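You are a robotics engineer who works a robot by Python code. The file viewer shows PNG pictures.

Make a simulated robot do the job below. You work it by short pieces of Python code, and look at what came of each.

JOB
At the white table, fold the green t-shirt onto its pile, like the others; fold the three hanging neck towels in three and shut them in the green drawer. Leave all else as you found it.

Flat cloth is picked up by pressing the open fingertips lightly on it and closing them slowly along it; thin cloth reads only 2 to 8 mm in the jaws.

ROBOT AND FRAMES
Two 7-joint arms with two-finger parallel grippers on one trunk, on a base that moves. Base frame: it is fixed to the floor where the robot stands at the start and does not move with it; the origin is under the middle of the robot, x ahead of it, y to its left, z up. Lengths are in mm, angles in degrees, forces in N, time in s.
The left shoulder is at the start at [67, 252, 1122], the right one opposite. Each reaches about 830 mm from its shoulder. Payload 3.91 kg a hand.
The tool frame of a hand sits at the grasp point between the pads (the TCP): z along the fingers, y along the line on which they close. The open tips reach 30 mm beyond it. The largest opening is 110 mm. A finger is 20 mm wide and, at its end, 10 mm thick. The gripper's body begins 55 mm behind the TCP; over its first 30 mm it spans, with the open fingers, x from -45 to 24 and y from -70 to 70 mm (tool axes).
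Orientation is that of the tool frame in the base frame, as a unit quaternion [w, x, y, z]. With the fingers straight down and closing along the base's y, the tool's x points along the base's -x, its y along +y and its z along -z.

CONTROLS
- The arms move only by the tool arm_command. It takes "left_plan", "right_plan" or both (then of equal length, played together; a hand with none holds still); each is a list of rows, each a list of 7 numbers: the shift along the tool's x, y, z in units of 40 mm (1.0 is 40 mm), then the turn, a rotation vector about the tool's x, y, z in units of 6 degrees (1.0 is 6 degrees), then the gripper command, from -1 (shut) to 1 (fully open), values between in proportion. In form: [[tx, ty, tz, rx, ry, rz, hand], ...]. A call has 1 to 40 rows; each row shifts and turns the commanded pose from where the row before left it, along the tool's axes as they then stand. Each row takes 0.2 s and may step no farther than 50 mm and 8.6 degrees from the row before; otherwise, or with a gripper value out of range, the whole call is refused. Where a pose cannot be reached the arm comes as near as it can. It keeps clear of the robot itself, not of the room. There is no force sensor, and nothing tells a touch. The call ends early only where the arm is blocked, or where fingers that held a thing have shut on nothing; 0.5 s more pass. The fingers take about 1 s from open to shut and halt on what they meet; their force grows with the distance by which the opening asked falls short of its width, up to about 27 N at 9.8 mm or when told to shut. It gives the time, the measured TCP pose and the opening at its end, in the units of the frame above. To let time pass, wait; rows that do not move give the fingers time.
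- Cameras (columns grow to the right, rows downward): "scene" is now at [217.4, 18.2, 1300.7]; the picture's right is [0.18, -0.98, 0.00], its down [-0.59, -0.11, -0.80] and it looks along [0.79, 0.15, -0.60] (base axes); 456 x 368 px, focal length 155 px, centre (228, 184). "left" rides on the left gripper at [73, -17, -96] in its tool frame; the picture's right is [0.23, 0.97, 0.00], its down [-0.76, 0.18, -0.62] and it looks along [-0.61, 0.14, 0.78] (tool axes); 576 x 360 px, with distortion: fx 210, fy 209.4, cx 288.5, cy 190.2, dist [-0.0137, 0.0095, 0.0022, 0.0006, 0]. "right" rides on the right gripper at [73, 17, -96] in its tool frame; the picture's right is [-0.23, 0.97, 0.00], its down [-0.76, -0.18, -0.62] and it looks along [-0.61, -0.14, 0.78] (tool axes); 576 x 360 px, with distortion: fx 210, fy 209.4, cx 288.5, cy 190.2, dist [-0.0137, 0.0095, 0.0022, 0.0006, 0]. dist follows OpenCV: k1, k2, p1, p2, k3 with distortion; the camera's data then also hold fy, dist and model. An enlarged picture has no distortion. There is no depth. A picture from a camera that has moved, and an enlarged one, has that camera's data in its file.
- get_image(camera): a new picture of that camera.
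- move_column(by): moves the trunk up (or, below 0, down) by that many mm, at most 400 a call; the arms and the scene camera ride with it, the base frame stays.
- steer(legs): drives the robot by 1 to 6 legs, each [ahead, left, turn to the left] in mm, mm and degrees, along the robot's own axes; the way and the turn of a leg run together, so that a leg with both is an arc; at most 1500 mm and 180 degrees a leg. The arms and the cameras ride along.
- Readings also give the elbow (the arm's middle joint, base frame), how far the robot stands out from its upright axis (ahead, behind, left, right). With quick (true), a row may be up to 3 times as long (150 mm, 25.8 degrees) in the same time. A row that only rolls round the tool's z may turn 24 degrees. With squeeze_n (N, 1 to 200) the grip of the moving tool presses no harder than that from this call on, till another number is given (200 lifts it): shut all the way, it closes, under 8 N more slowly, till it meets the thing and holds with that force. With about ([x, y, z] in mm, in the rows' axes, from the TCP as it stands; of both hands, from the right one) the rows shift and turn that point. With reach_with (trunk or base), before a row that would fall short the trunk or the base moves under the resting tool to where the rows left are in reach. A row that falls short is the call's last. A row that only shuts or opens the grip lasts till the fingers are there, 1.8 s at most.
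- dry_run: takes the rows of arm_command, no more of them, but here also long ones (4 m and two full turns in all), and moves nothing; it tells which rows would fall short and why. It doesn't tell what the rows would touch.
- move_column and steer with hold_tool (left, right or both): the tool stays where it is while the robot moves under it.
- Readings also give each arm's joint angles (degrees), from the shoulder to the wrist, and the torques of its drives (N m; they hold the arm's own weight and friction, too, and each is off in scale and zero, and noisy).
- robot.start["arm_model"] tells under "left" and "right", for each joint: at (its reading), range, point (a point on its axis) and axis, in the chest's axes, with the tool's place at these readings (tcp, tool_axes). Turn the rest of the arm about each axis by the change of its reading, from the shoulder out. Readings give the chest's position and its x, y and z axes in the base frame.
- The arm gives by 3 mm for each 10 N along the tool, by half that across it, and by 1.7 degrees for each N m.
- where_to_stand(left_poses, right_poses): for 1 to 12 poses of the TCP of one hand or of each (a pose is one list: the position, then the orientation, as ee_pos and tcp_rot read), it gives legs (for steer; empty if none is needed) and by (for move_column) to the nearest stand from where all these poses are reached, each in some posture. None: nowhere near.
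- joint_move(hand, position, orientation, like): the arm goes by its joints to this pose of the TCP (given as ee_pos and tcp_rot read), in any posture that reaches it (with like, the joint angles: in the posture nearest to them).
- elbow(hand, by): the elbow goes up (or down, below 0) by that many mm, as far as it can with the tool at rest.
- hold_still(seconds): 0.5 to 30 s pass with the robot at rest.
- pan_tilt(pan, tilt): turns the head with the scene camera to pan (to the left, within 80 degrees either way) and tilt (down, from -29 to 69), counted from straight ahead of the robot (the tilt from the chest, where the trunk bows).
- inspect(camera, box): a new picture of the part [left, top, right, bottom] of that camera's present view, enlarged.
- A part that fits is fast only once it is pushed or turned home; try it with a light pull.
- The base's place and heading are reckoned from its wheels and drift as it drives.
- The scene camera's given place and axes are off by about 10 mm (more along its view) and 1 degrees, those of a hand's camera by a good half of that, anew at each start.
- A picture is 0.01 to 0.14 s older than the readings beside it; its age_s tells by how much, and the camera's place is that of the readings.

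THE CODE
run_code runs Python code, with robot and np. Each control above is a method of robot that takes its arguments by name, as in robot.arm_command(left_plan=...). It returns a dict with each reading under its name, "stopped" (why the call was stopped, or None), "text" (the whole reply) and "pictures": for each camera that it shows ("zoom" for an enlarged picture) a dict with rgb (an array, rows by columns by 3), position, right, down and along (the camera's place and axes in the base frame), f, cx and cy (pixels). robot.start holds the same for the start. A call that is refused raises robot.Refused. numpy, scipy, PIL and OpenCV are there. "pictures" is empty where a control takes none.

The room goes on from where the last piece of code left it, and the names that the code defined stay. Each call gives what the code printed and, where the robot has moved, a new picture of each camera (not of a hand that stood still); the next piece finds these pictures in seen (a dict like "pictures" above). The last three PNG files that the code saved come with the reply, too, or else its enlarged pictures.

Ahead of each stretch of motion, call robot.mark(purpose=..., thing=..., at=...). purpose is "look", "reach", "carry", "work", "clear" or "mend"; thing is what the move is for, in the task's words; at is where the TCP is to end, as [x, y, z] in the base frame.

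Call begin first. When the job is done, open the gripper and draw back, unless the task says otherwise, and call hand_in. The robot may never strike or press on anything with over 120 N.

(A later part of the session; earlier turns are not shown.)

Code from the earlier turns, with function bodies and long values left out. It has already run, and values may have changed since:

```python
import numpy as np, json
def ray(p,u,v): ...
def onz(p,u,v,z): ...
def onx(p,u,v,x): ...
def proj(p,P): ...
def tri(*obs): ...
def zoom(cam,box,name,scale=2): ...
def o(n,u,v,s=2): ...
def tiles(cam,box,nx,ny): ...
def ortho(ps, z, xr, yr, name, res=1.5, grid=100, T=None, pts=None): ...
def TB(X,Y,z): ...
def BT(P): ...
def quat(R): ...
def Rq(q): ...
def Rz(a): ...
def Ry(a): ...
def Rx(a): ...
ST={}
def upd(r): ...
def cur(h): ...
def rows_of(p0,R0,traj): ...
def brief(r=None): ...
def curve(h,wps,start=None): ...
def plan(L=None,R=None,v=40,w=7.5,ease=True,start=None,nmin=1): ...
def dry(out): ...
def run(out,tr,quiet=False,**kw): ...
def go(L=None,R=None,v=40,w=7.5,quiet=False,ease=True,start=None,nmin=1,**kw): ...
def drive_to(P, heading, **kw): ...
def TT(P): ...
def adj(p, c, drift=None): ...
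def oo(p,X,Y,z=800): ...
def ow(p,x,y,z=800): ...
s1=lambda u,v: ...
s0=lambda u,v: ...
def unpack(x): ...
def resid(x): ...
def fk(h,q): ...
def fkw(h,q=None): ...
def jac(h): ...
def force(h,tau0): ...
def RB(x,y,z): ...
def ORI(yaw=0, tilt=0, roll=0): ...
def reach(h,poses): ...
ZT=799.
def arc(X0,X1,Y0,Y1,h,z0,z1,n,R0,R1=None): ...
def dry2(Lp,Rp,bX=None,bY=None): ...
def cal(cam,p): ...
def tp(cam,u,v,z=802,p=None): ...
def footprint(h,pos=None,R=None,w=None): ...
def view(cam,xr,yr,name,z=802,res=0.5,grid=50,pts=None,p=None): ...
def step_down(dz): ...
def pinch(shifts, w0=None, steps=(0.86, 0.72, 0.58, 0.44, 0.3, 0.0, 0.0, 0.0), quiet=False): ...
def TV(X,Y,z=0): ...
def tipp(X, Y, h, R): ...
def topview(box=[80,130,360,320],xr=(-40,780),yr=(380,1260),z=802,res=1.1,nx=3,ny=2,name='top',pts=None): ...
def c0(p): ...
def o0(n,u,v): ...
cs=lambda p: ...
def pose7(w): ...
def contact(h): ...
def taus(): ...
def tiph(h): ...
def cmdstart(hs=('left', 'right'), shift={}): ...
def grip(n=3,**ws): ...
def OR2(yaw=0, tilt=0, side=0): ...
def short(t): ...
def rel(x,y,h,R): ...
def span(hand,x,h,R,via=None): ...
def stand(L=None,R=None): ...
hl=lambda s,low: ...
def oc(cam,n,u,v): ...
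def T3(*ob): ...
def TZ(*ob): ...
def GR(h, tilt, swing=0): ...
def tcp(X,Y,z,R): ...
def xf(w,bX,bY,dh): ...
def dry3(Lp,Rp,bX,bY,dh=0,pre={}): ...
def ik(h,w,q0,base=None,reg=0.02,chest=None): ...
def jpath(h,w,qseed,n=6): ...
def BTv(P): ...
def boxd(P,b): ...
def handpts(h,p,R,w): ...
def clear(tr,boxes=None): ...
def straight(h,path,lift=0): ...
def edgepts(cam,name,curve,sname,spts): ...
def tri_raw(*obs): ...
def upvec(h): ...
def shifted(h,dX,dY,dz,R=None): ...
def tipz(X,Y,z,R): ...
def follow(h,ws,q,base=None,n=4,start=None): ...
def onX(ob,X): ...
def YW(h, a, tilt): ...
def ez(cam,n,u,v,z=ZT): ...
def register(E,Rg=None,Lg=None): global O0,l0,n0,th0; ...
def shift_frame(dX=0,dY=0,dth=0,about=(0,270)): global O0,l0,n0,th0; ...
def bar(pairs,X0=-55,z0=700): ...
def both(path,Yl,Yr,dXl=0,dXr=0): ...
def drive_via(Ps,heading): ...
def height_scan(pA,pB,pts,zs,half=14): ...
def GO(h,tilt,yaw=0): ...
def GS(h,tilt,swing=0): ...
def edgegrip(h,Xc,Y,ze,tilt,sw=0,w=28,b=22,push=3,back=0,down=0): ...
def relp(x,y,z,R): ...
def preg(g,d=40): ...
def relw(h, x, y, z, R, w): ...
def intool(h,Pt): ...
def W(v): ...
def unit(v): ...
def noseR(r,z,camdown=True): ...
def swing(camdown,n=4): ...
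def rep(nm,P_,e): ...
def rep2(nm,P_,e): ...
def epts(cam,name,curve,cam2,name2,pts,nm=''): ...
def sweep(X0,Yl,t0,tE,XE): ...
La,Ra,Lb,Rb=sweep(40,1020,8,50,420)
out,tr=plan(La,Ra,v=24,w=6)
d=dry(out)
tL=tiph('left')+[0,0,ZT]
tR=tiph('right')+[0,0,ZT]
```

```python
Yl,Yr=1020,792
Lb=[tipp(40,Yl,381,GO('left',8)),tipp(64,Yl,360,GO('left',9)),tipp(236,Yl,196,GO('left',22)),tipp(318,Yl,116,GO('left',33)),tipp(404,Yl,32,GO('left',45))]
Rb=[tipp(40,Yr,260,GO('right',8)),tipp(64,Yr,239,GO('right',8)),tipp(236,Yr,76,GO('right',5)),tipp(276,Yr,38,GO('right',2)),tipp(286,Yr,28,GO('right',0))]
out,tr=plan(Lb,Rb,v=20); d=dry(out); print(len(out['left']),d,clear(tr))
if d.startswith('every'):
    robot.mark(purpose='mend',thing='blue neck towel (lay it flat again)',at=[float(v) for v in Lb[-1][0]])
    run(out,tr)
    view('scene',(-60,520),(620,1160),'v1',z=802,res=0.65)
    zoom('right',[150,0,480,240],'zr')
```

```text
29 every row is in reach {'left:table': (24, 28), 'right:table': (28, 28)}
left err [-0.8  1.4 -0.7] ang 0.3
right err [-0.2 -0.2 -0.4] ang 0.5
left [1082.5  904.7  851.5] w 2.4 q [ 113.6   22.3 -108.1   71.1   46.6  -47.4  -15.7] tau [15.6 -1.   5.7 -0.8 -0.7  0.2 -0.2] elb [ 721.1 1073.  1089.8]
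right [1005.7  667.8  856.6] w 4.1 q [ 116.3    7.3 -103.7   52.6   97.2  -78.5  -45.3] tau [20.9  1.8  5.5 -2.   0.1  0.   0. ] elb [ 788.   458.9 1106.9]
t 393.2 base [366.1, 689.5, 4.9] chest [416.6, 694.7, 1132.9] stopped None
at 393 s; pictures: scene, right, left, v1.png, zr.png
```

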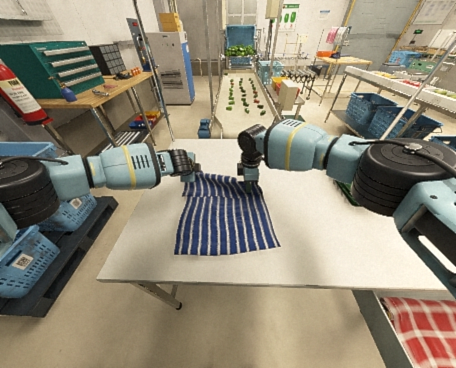

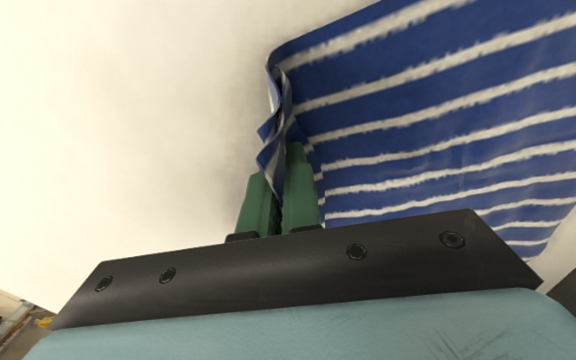

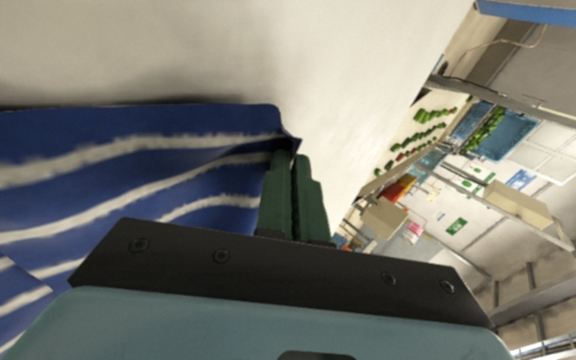

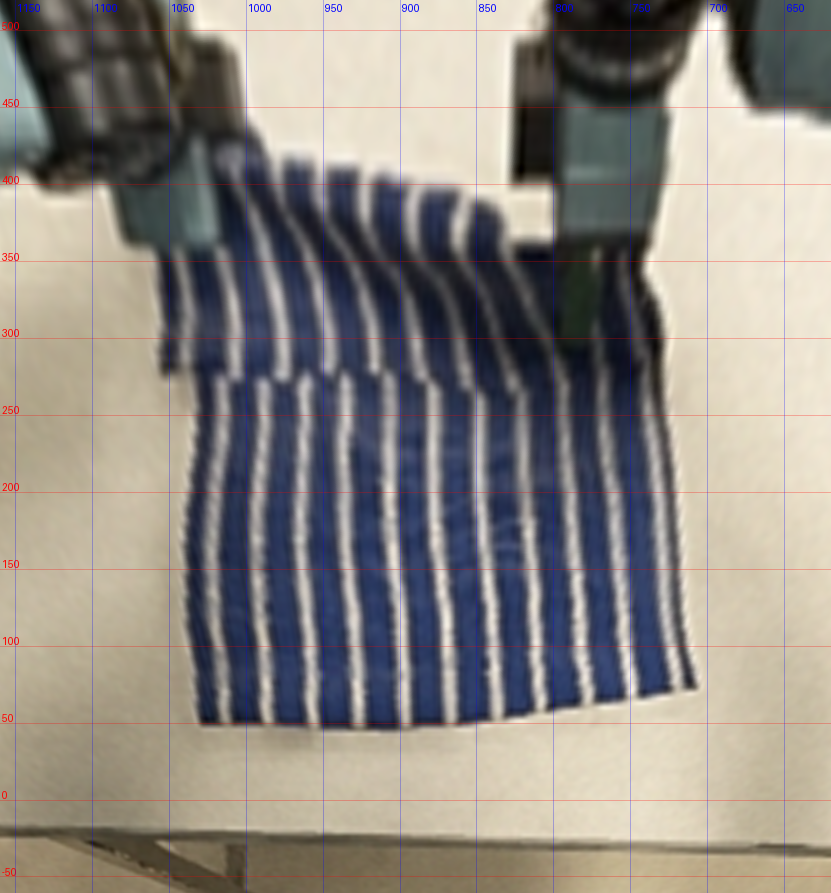

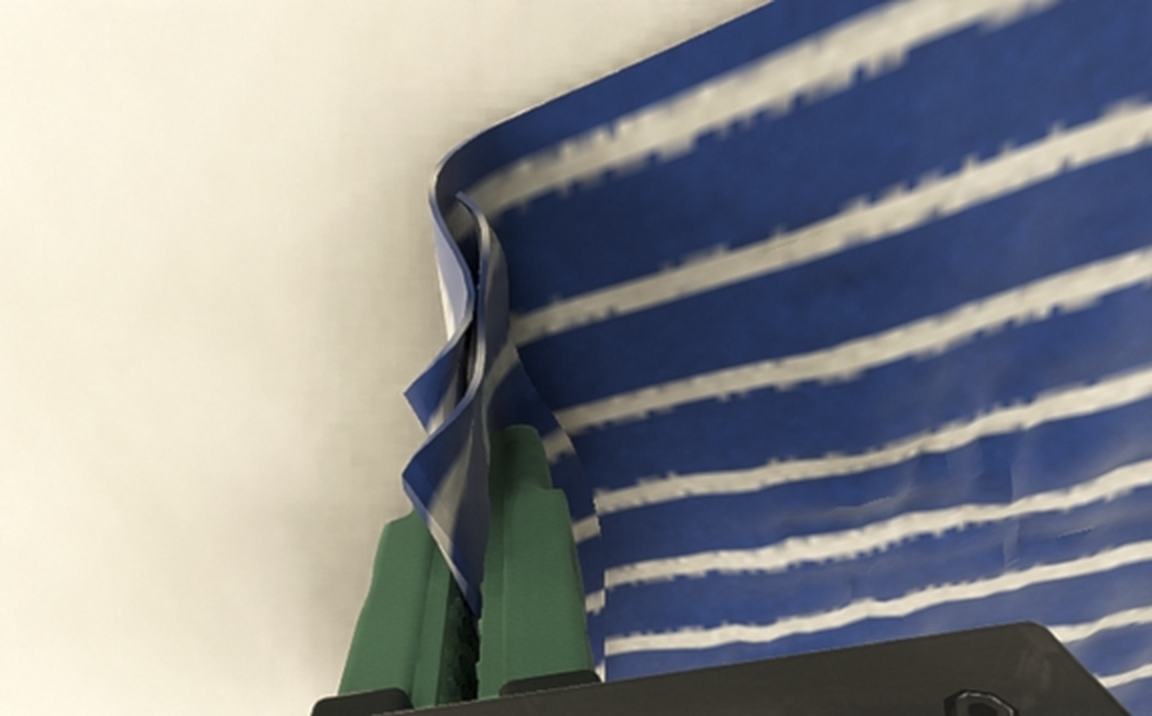

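```python
La=[tipp(400,1020,60,GO('left',40))+(24,),tipp(370,1020,95,GO('left',30))+(34,),tipp(300,1017,115,GO('left',15))+(46,),tipp(215,1013,105,GO('left',4))+(48,)]
Ra=[tipp(325,792,34,GO('right',4))+(28,),tipp(345,790,75,GO('right',8))+(30,),tipp(315,775,125,GO('right',6))+(44,),tipp(235,748,105,GO('right',2))+(48,)]
out,tr=plan(La,Ra,v=26); d=dry(out); print(len(out['left']),d,clear(tr))
if d.startswith('every'):
    robot.mark(purpose='clear',thing='blue neck towel',at=[float(v) for v in La[-1][0]])
    grip(2,left=22,right=24)
    run(out,tr)
    view('left',(0,480),(760,1160),'vl',z=802,res=0.55)
    view('right',(0,480),(600,1000),'vr',z=802,res=0.55)
    view('scene',(-60,520),(620,1160),'v1',z=802,res=0.65)
```

```text
11 every row is in reach {'left:table': (30, 0), 'right:table': (28, 0)}
left err [ 0.  -1.  -0.8] ang 0.2
right err [-1.3 -0.9 -0.4] ang 0.2
left [914.6 881.2 933.1] w 48.6 q [ 125.9   30.1 -101.3   90.9   93.2  -80.6  -29.6] tau [14.6 -0.6  5.7 -1.2 -0.2  0.  -0.1] elb [ 700.9 1113.  1158. ]
right [956.4 618.9 933.6] w 47.8 q [ 127.5   23.4 -104.4   81.8   98.4  -79.5  -33.3] tau [19.1  0.7  7.7 -3.2  0.3 -0.1 -0. ] elb [ 777.1  366.1 1167. ]
t 397.2 base [366.1, 689.5, 4.9] chest [416.8, 694.7, 1131.9] stopped None
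at 397 s; pictures: scene, right, left, vl.png, vr.png, v1.png
```

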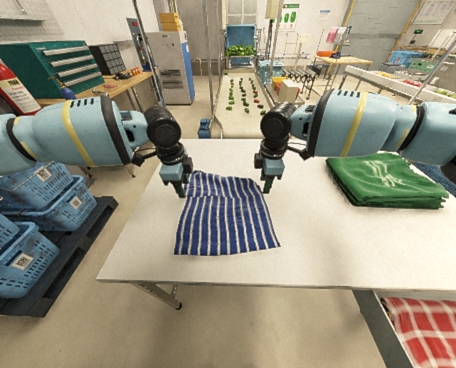

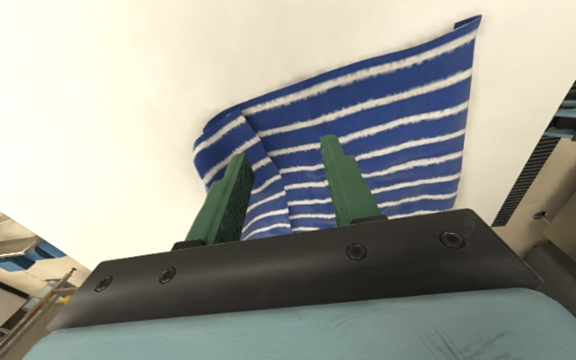

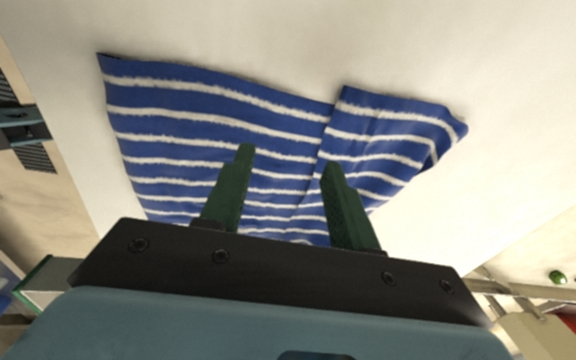

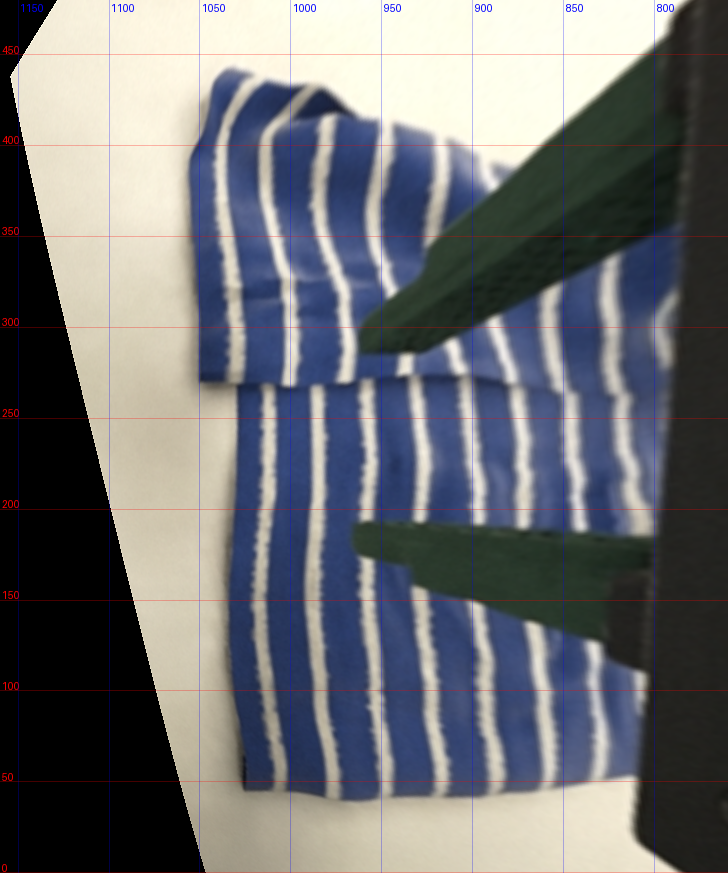

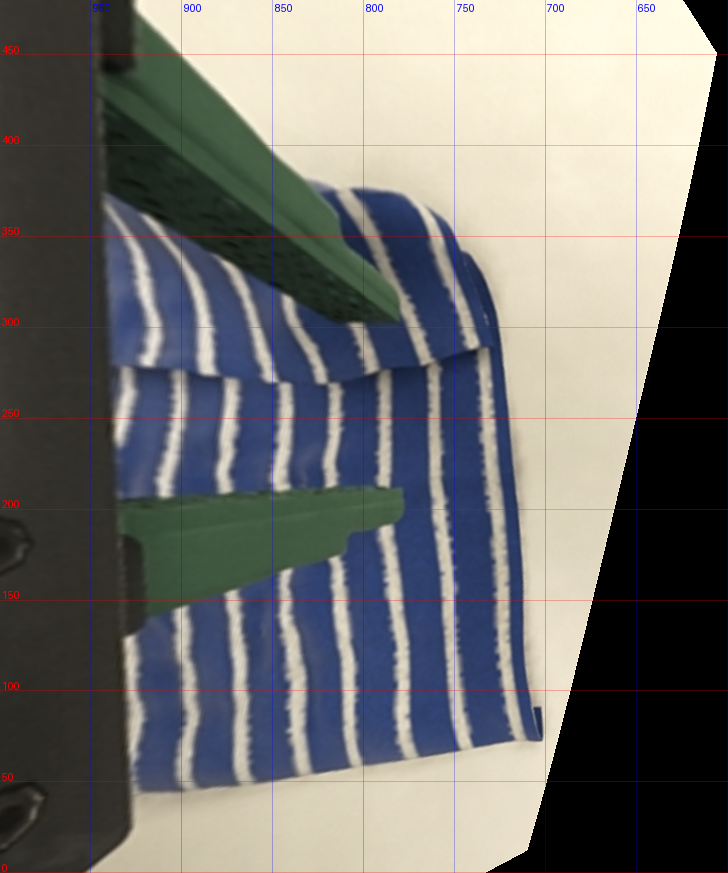

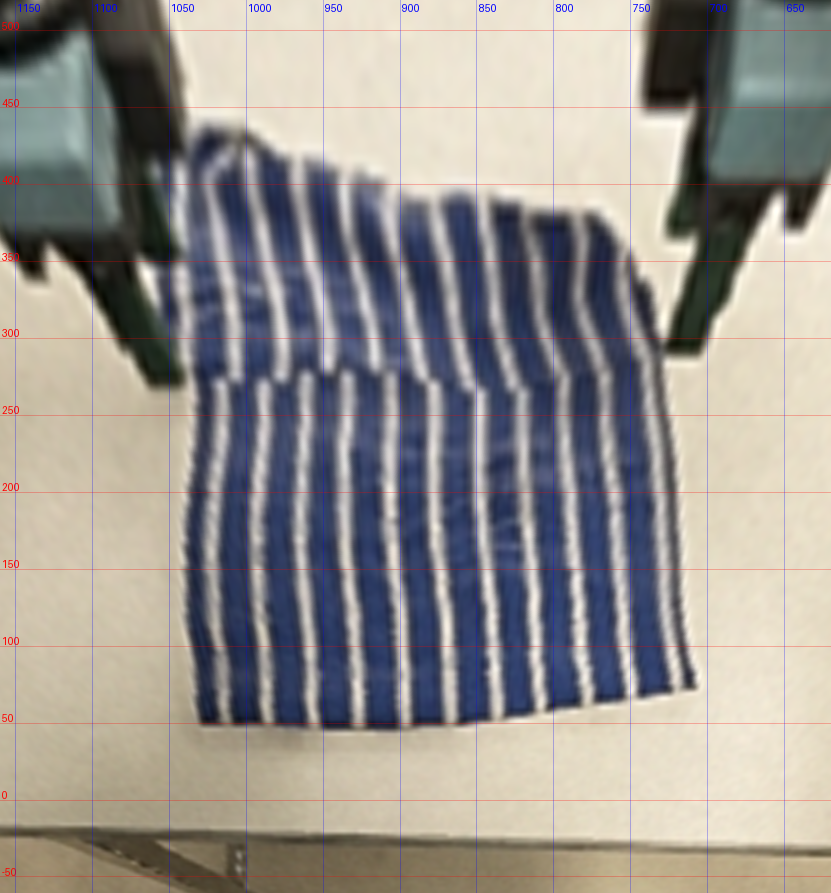

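```python
zoom('right',[420,0,510,70],'zr'); zoom('left',[75,35,165,105],'zl'); zoom('right',[175,85,300,200],'zr2')
```

```text
at 397 s; pictures: zr.png, zl.png, zr2.png
```

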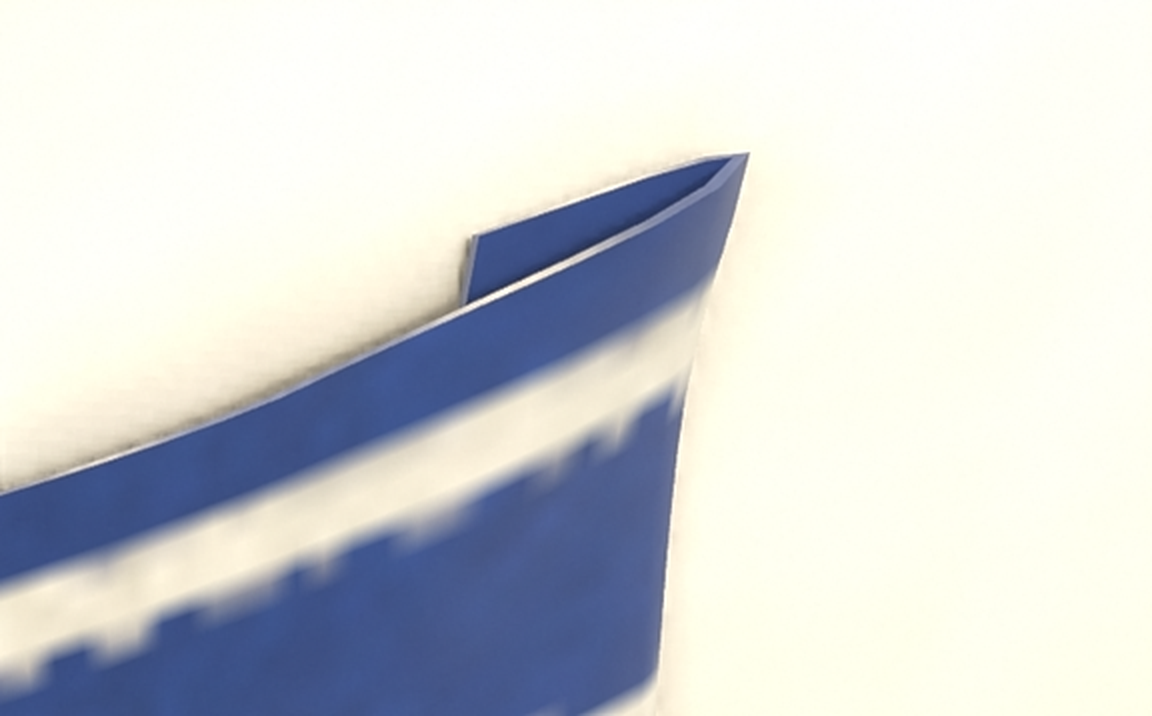

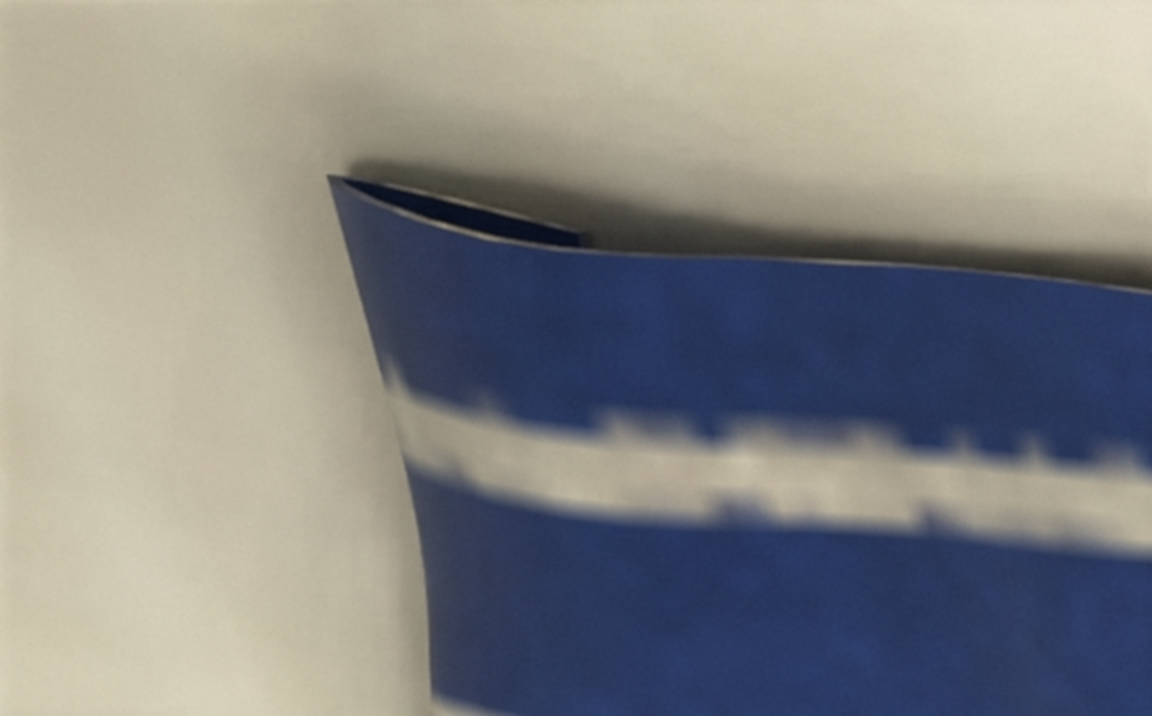

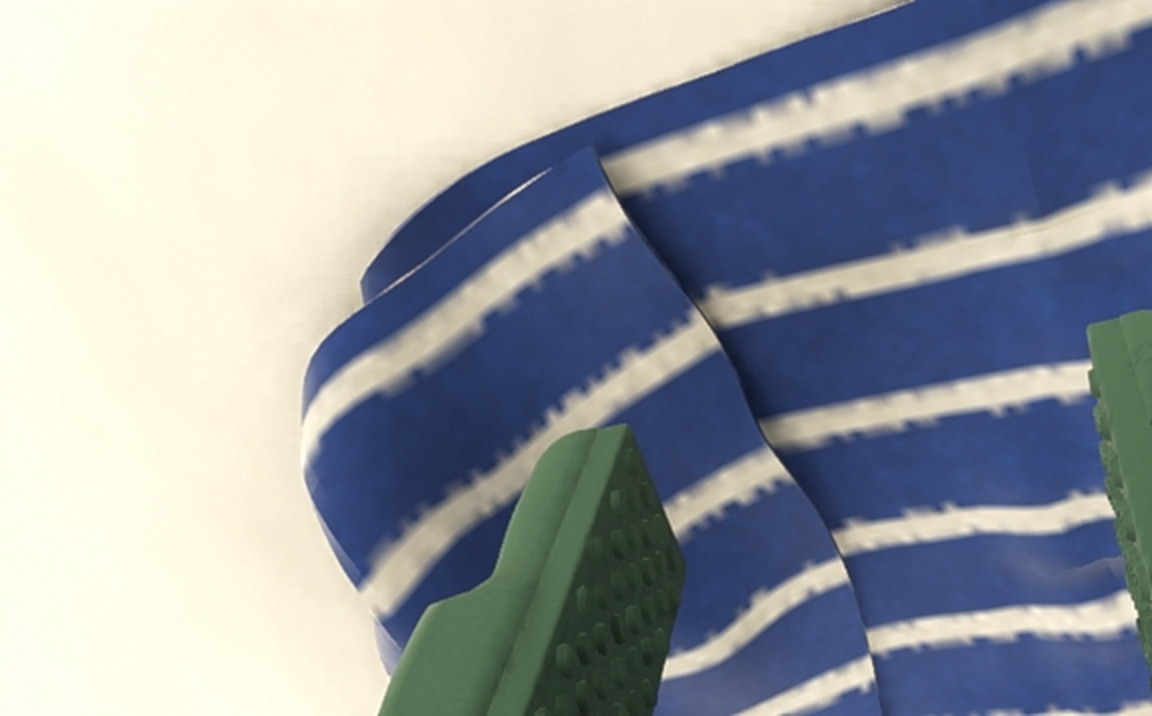

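```python
XL,YL,XR,YR=218,1005,242,745
Lp=[tipp(XL,YL+1,45,GO('left',0))+(46,),tipp(XL,YL,22,GO('left',0))+(46,)]
Rp=[tipp(XR-1,YR,45,GO('right',0))+(46,),tipp(XR,YR,22,GO('right',0))+(46,)]
out,tr=plan(Lp,Rp,v=24,w=7); d=dry(out); print(d)
robot.mark(purpose='reach',thing='blue neck towel',at=[float(v) for v in tipp(XL,YL,0,GO('left',0))[0]])
run(out,tr,quiet=True); t0={h:np.array(ST[h+'_joint torques']) for h in('left','right')}
go([tipp(XL,YL,-0.5,GO('left',0))],[tipp(XR,YR,-0.5,GO('right',0))],v=9)
for h in('left','right'): print(h,tiph(h),force(h,t0[h]))
```

```text
every row is in reach
left err [ 0.2 -0.2  4.2] ang 0.4
right err [1.2 0.2 5.1] ang 0.3
left [920.5 874.4 832.7] w 45.6 q [ 115.9   25.5 -104.4   82.2   89.9  -74.5  -32.8] tau [12.  -1.1  4.  -0.  -0.1  0.1 -0. ] elb [ 715.  1089.9 1102.9]
right [967.1 617.7 833.6] w 45.1 q [ 117.3   20.  -107.1   73.1   94.6  -73.1  -37.4] tau [15.6  1.3  3.7 -1.4  0.2  0.2 -0.1] elb [ 784.2  385.1 1109. ]
t 400.0 base [366.1, 689.5, 4.9] chest [415.4, 694.5, 1132.0] stopped None
left [ 218.4 1004.8    3.7] [-0.4  0.8  5.5]
right [243.2 745.2   4.6] [-0.5  0.2 10.4]
at 400 s; pictures: scene, right, left
```

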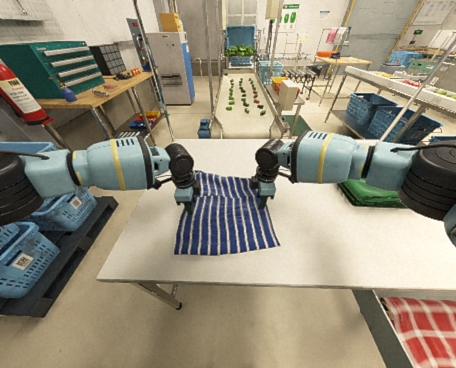

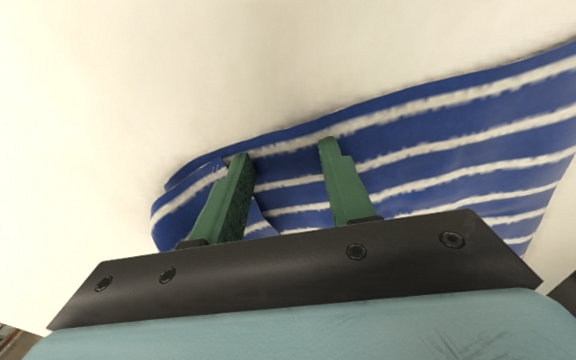

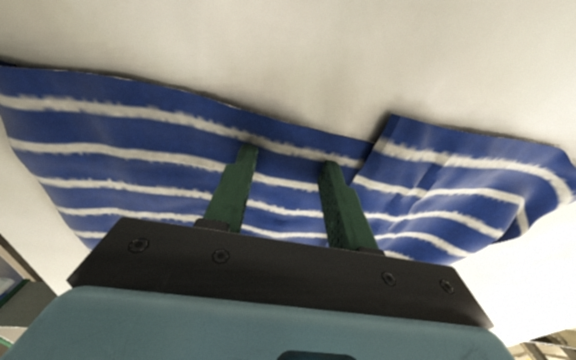

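```python
zoom('right',[180,110,350,230],'zr')
```

```text
at 400 s; pictures: zr.png
```

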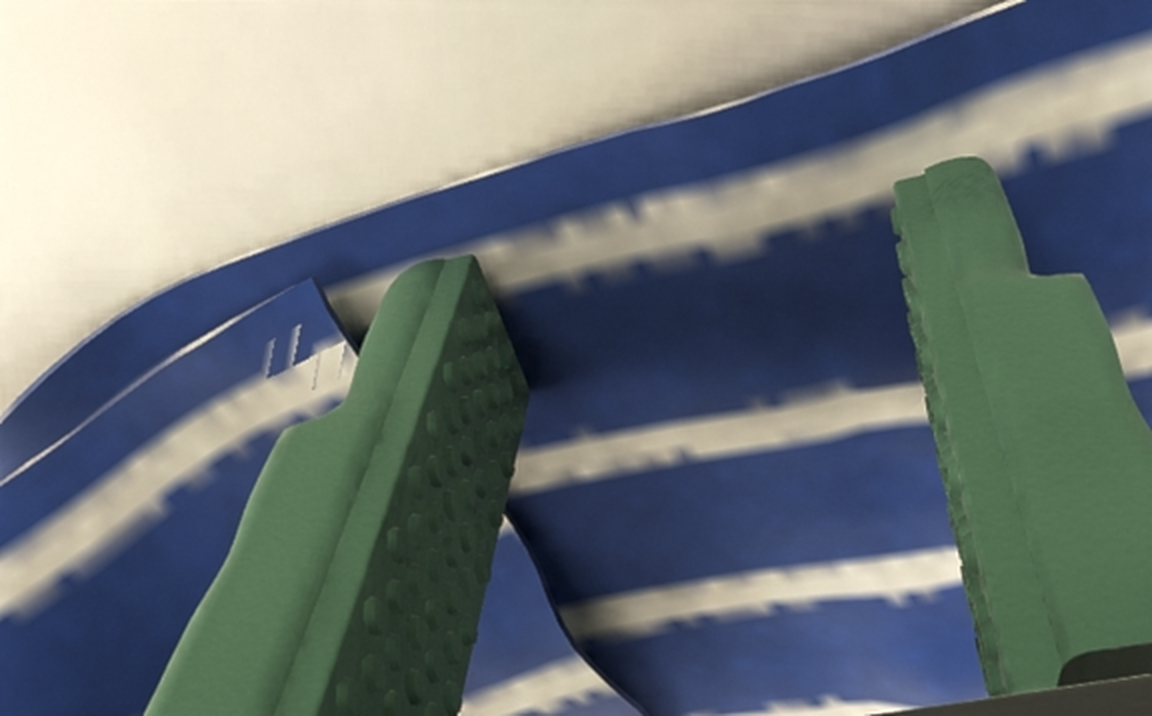

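```python
pinch({'left':TV(0,0,0),'right':TV(0,0,0)})
print(tiph('left'),tiph('right'))
zoom('right',[200,90,370,230],'zr'); zoom('left',[210,90,380,230],'zl')
```

```text
left [920.7 873.5 832.7] w 3.2 q [ 115.9   25.6 -104.3   82.5   89.6  -74.3  -32.5] tau [12.   0.   3.7  0.3 -0.  -0.2 -0.1] elb [ 715.  1089.9 1102.9]
right [966.9 617.8 833.6] w 7.0 q [ 117.2   20.1 -106.9   73.4   94.3  -73.1  -37.3] tau [15.3  1.9  4.3 -1.1  0.2 -0.1  0.1] elb [ 784.2  385.1 1109. ]
t 407.6 base [366.1, 689.5, 4.8] chest [415.7, 694.4, 1131.9] stopped None
[ 218.6 1003.8    3.7] [243.1 745.3   4.6]
at 408 s; pictures: scene, right, left, zr.png, zl.png
```

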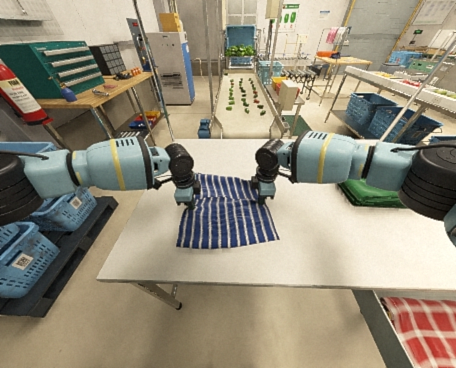

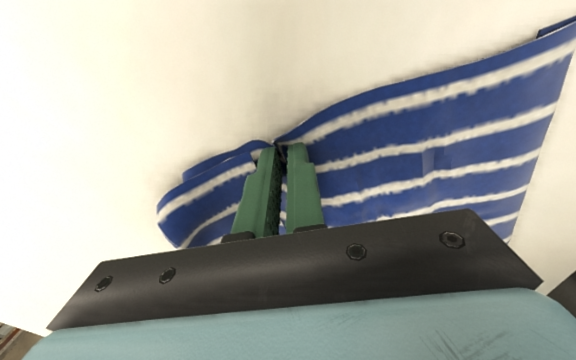

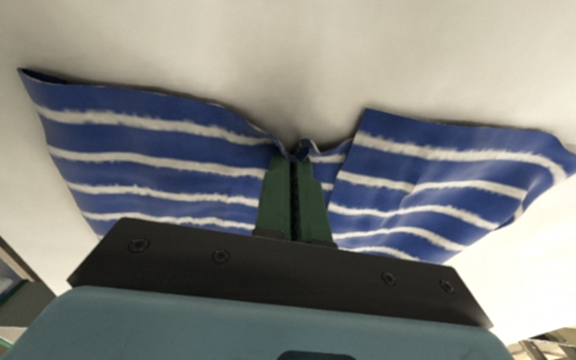

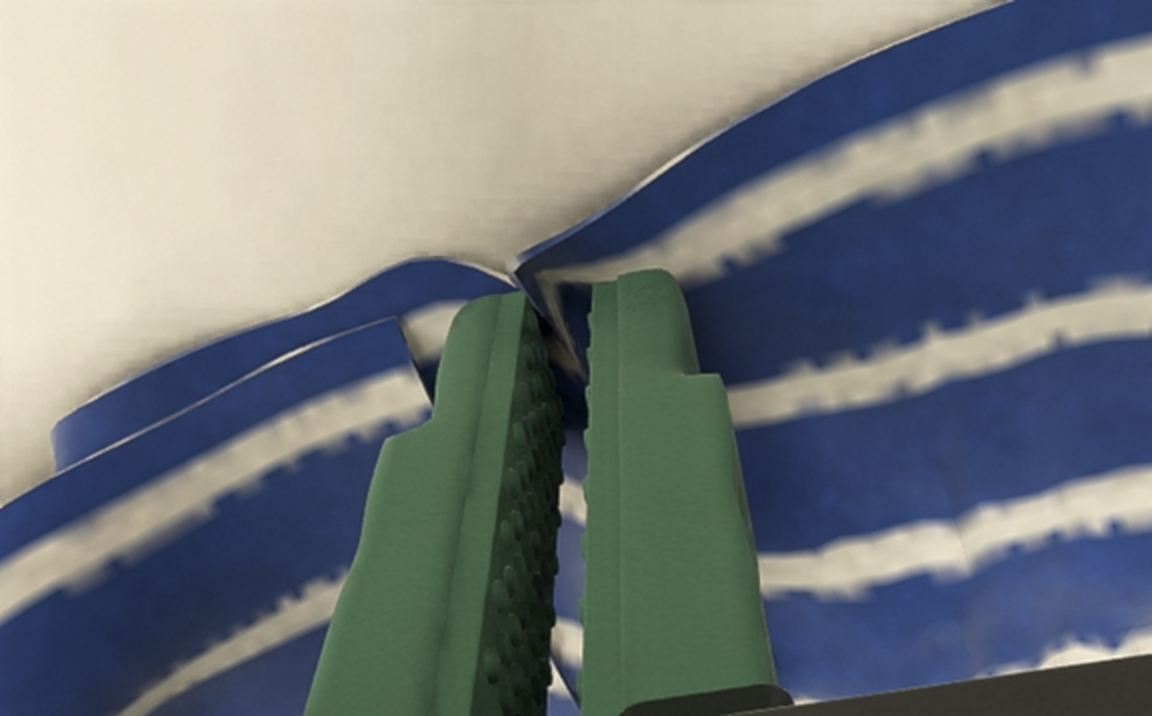

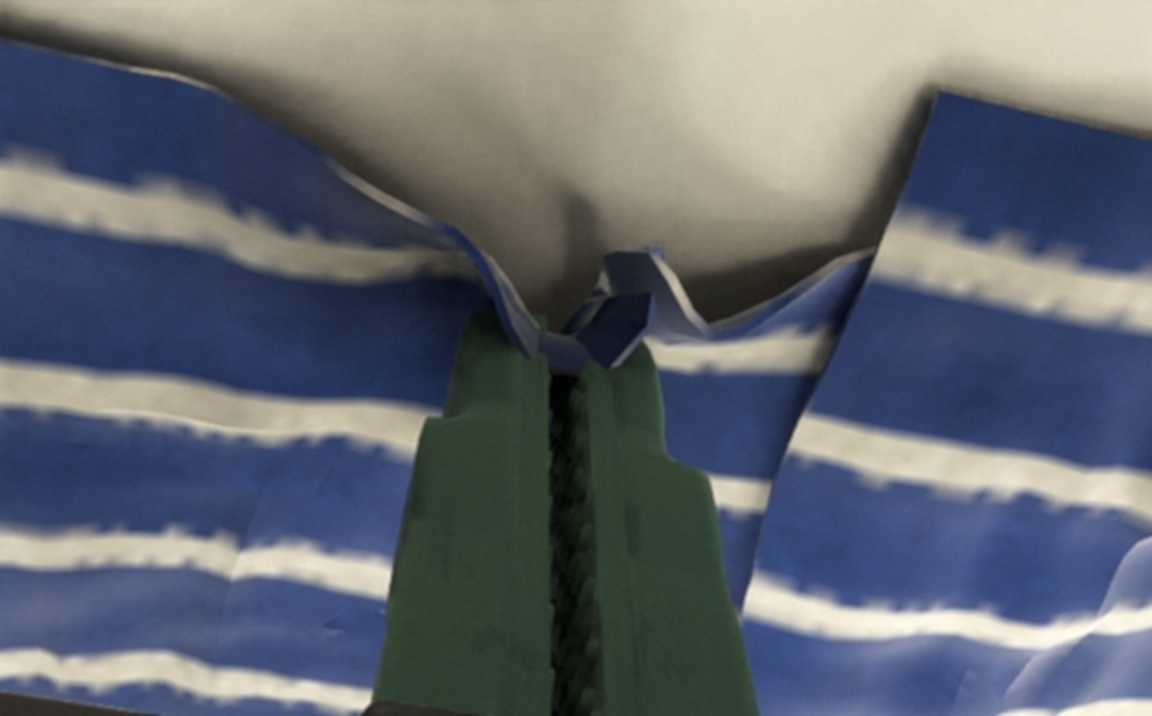

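```python
robot.mark(purpose='carry',thing='blue neck towel',at=[float(v) for v in tipz(90,1004,1225,GO('left',25))[0]])
go([tipp(218,1003,55,GO('left',0))],[tipp(238,747,55,GO('right',0))],v=16,start=cmdstart()); print(tiph('left'),tiph('right'))
zoom('right',[200,90,370,230],'zr'); zoom('left',[210,90,380,230],'zl')
```

```text
left err [-0.4  1.2 -0.3] ang 0.6
right err [ 0.1 -0.7  0.8] ang 0.2
left [920.1 873.8 883.7] w 1.6 q [ 120.2   26.4 -102.1   83.9   93.7  -79.4  -33.4] tau [14.8 -0.   5.5  0.3 -0.2 -0.  -0.1] elb [ 713.  1093.9 1130.1]
right [961.9 618.5 884.8] w 2.4 q [ 121.9   21.5 -105.3   77.    97.   -77.5  -36. ] tau [20.2  1.8  7.5 -1.8  0.2  0.   0.1] elb [ 781.9  376.8 1138.1]
t 409.1 base [366.1, 689.5, 4.8] chest [416.4, 694.7, 1133.1] stopped None
[ 217.5 1004.2   54.7] [238.  746.3  55.8]
at 409 s; pictures: scene, right, left, zr.png, zl.png
```

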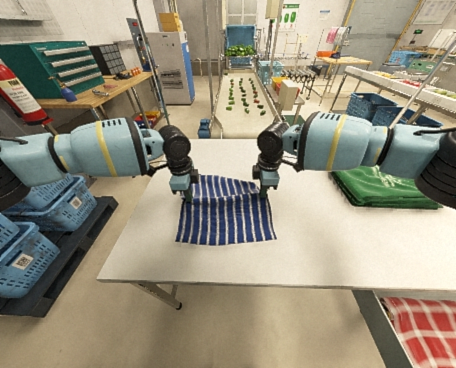

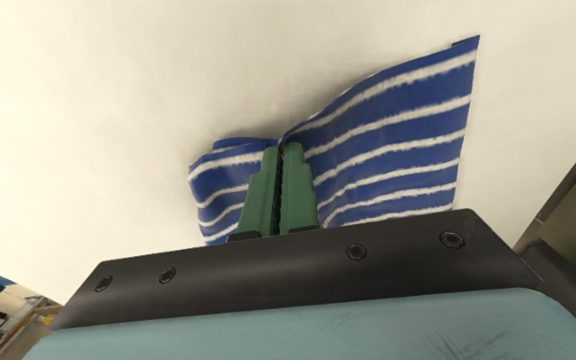

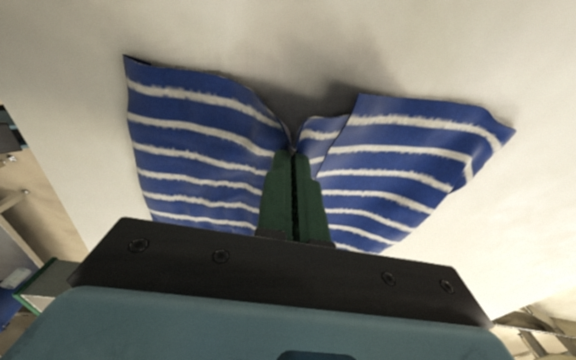

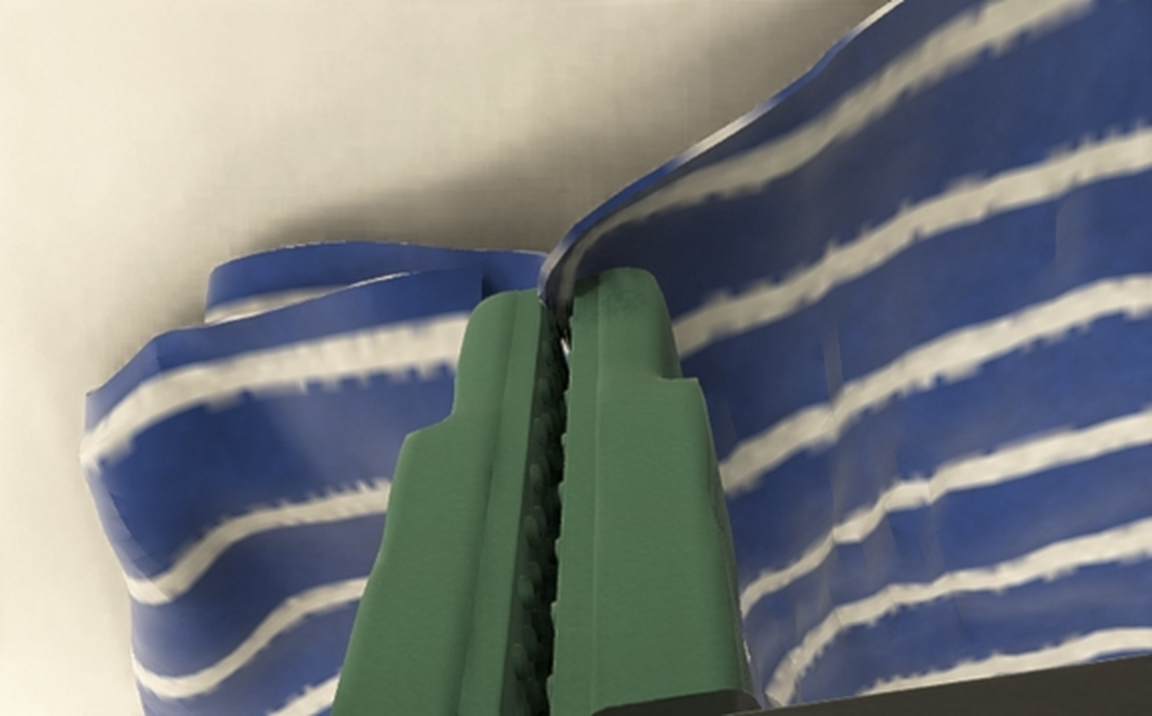

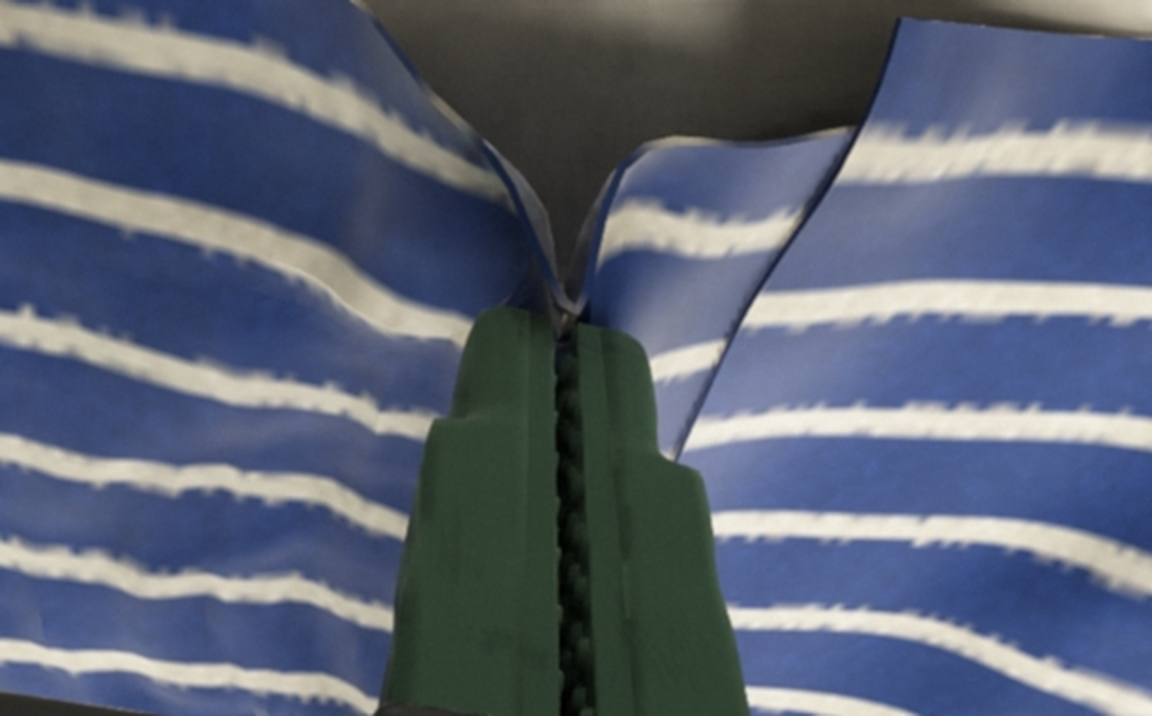

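```python
print('A',BT(ez('left','zl',902,18,812)),BT(ez('left','zl',853,128,812)),BT(ez('left','zl',760,295,812)))
robot.mark(purpose='mend',thing='blue neck towel (deeper left grip)',at=[float(v) for v in tipp(214,1004,0,GO('left',0))[0]])
go([tipp(216,1004,40,GO('left',0))+(20,),tipp(214,1004,30,GO('left',0))+(62,)],[tipp(237,747,50,GO('right',0))+(0,),tipp(237,747,45,GO('right',0))+(0,)],v=8,nmin=4)
zoom('left',[150,60,430,240],'zl')
view('left',(40,330),(900,1100),'vl',z=803,res=0.35)
```

```text
A [ 261.5 1048.5  812. ] [ 261.  1031.8  812. ] [ 256.9 1001.   812. ]
left err [ 0.1 -0.2  0.3] ang 0.2
right err [ 0.1  0.5 -0.3] ang 0.2
left [916.5 873.1 859.3] w 62.4 q [ 117.8   26.5 -102.8   84.5   91.3  -77.1  -32.1] tau [14.5 -0.8  5.3 -0.5 -0.2  0.  -0.1] elb [ 713.1 1095.1 1116.9]
right [960.9 619.6 873.7] w 2.4 q [ 120.8   21.3 -105.5   76.8   96.1  -76.7  -35.8] tau [19.9  0.8  7.4 -2.3  0.3  0.1  0. ] elb [ 782.2  377.9 1132.1]
t 410.7 base [366.1, 689.5, 4.8] chest [416.3, 694.7, 1133.1] stopped None
at 411 s; pictures: scene, right, left, zl.png, vl.png
```

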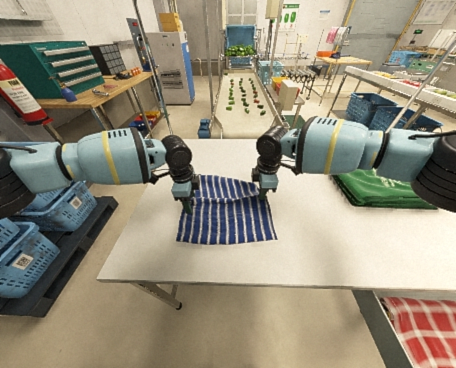

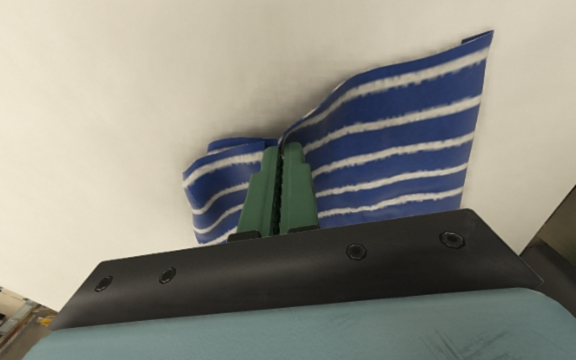

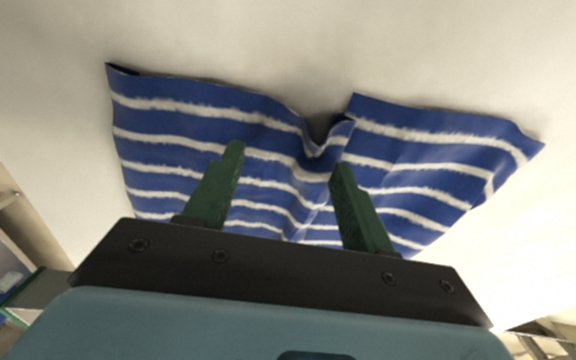

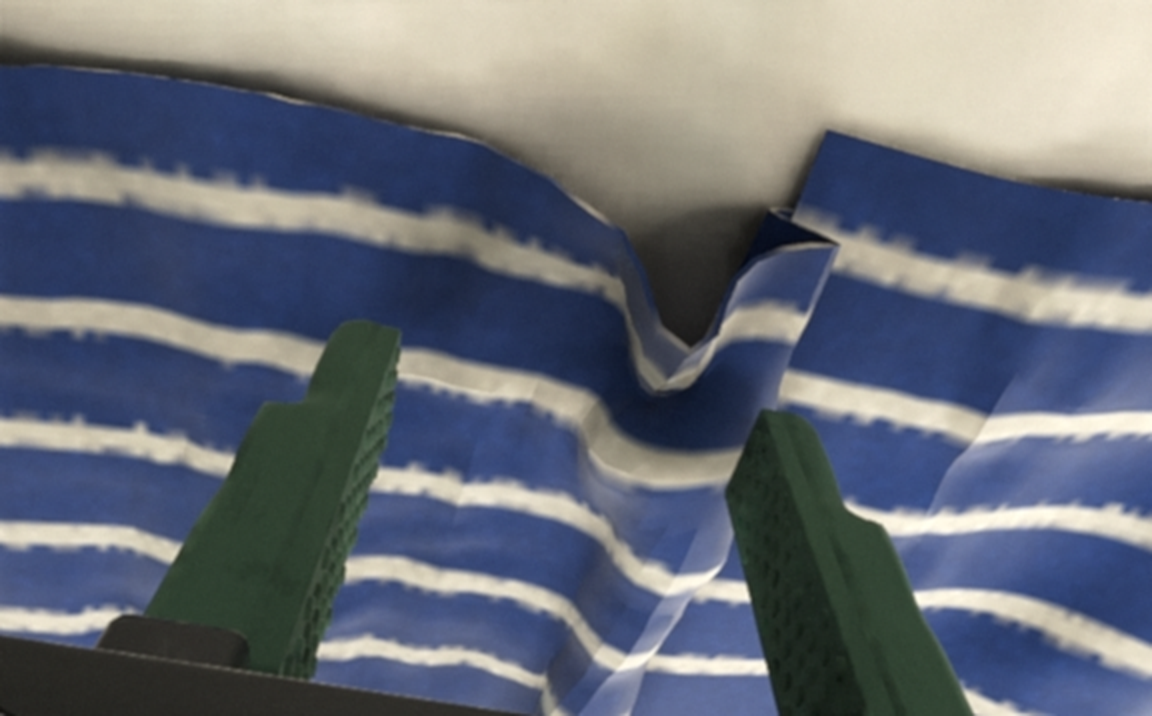

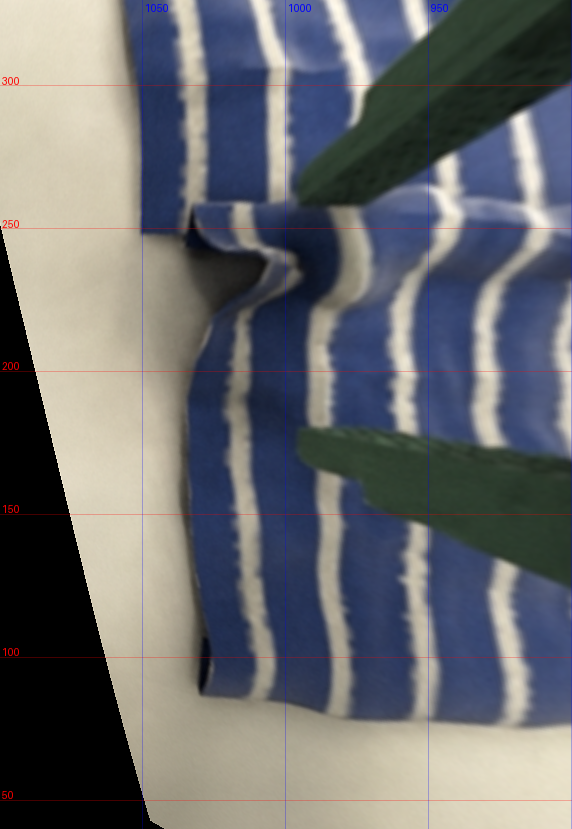

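```python
Rr=[tipp(237,749,42,GO('right',0))+(0,),tipp(237,750,36,GO('right',0))+(0,),tipp(237,750,30,GO('right',0))+(0,)]
go([tipp(226,1007,29,GO('left',0))+(40,),tipp(228,1008,18,GO('left',0))+(34,),tipp(228,1008,3,GO('left',0))+(34,)],Rr,v=8,quiet=True)
print(tiph('left')); zoom('left',[200,80,400,240],'zl0')
pinch({'left':TV(5,0,0)},steps=(0.7,0.4,0,0,0))
zoom('left',[200,80,400,240],'zl')
```

```text
[ 228.8 1007.3    6.7]
left [934.6 878.2 835.5] w 2.4 q [ 116.1   24.5 -104.4   78.7   90.9  -74.4  -35.5] tau [12.8 -0.6  4.  -0.8 -0.4  0.  -0.1] elb [ 717.8 1083.8 1104.8]
right [960.1 622.  858.8] w 2.4 q [ 120.4   20.5 -107.4   76.1   96.5  -74.6  -35.2] tau [20.2  1.5  7.3 -1.4  0.3  0.1  0.1] elb [ 783.2  382.1 1126.8]
t 413.5 base [366.1, 689.5, 4.8] chest [416.0, 694.4, 1132.2] stopped None
at 414 s; pictures: scene, right, left, zl0.png, zl.png
```

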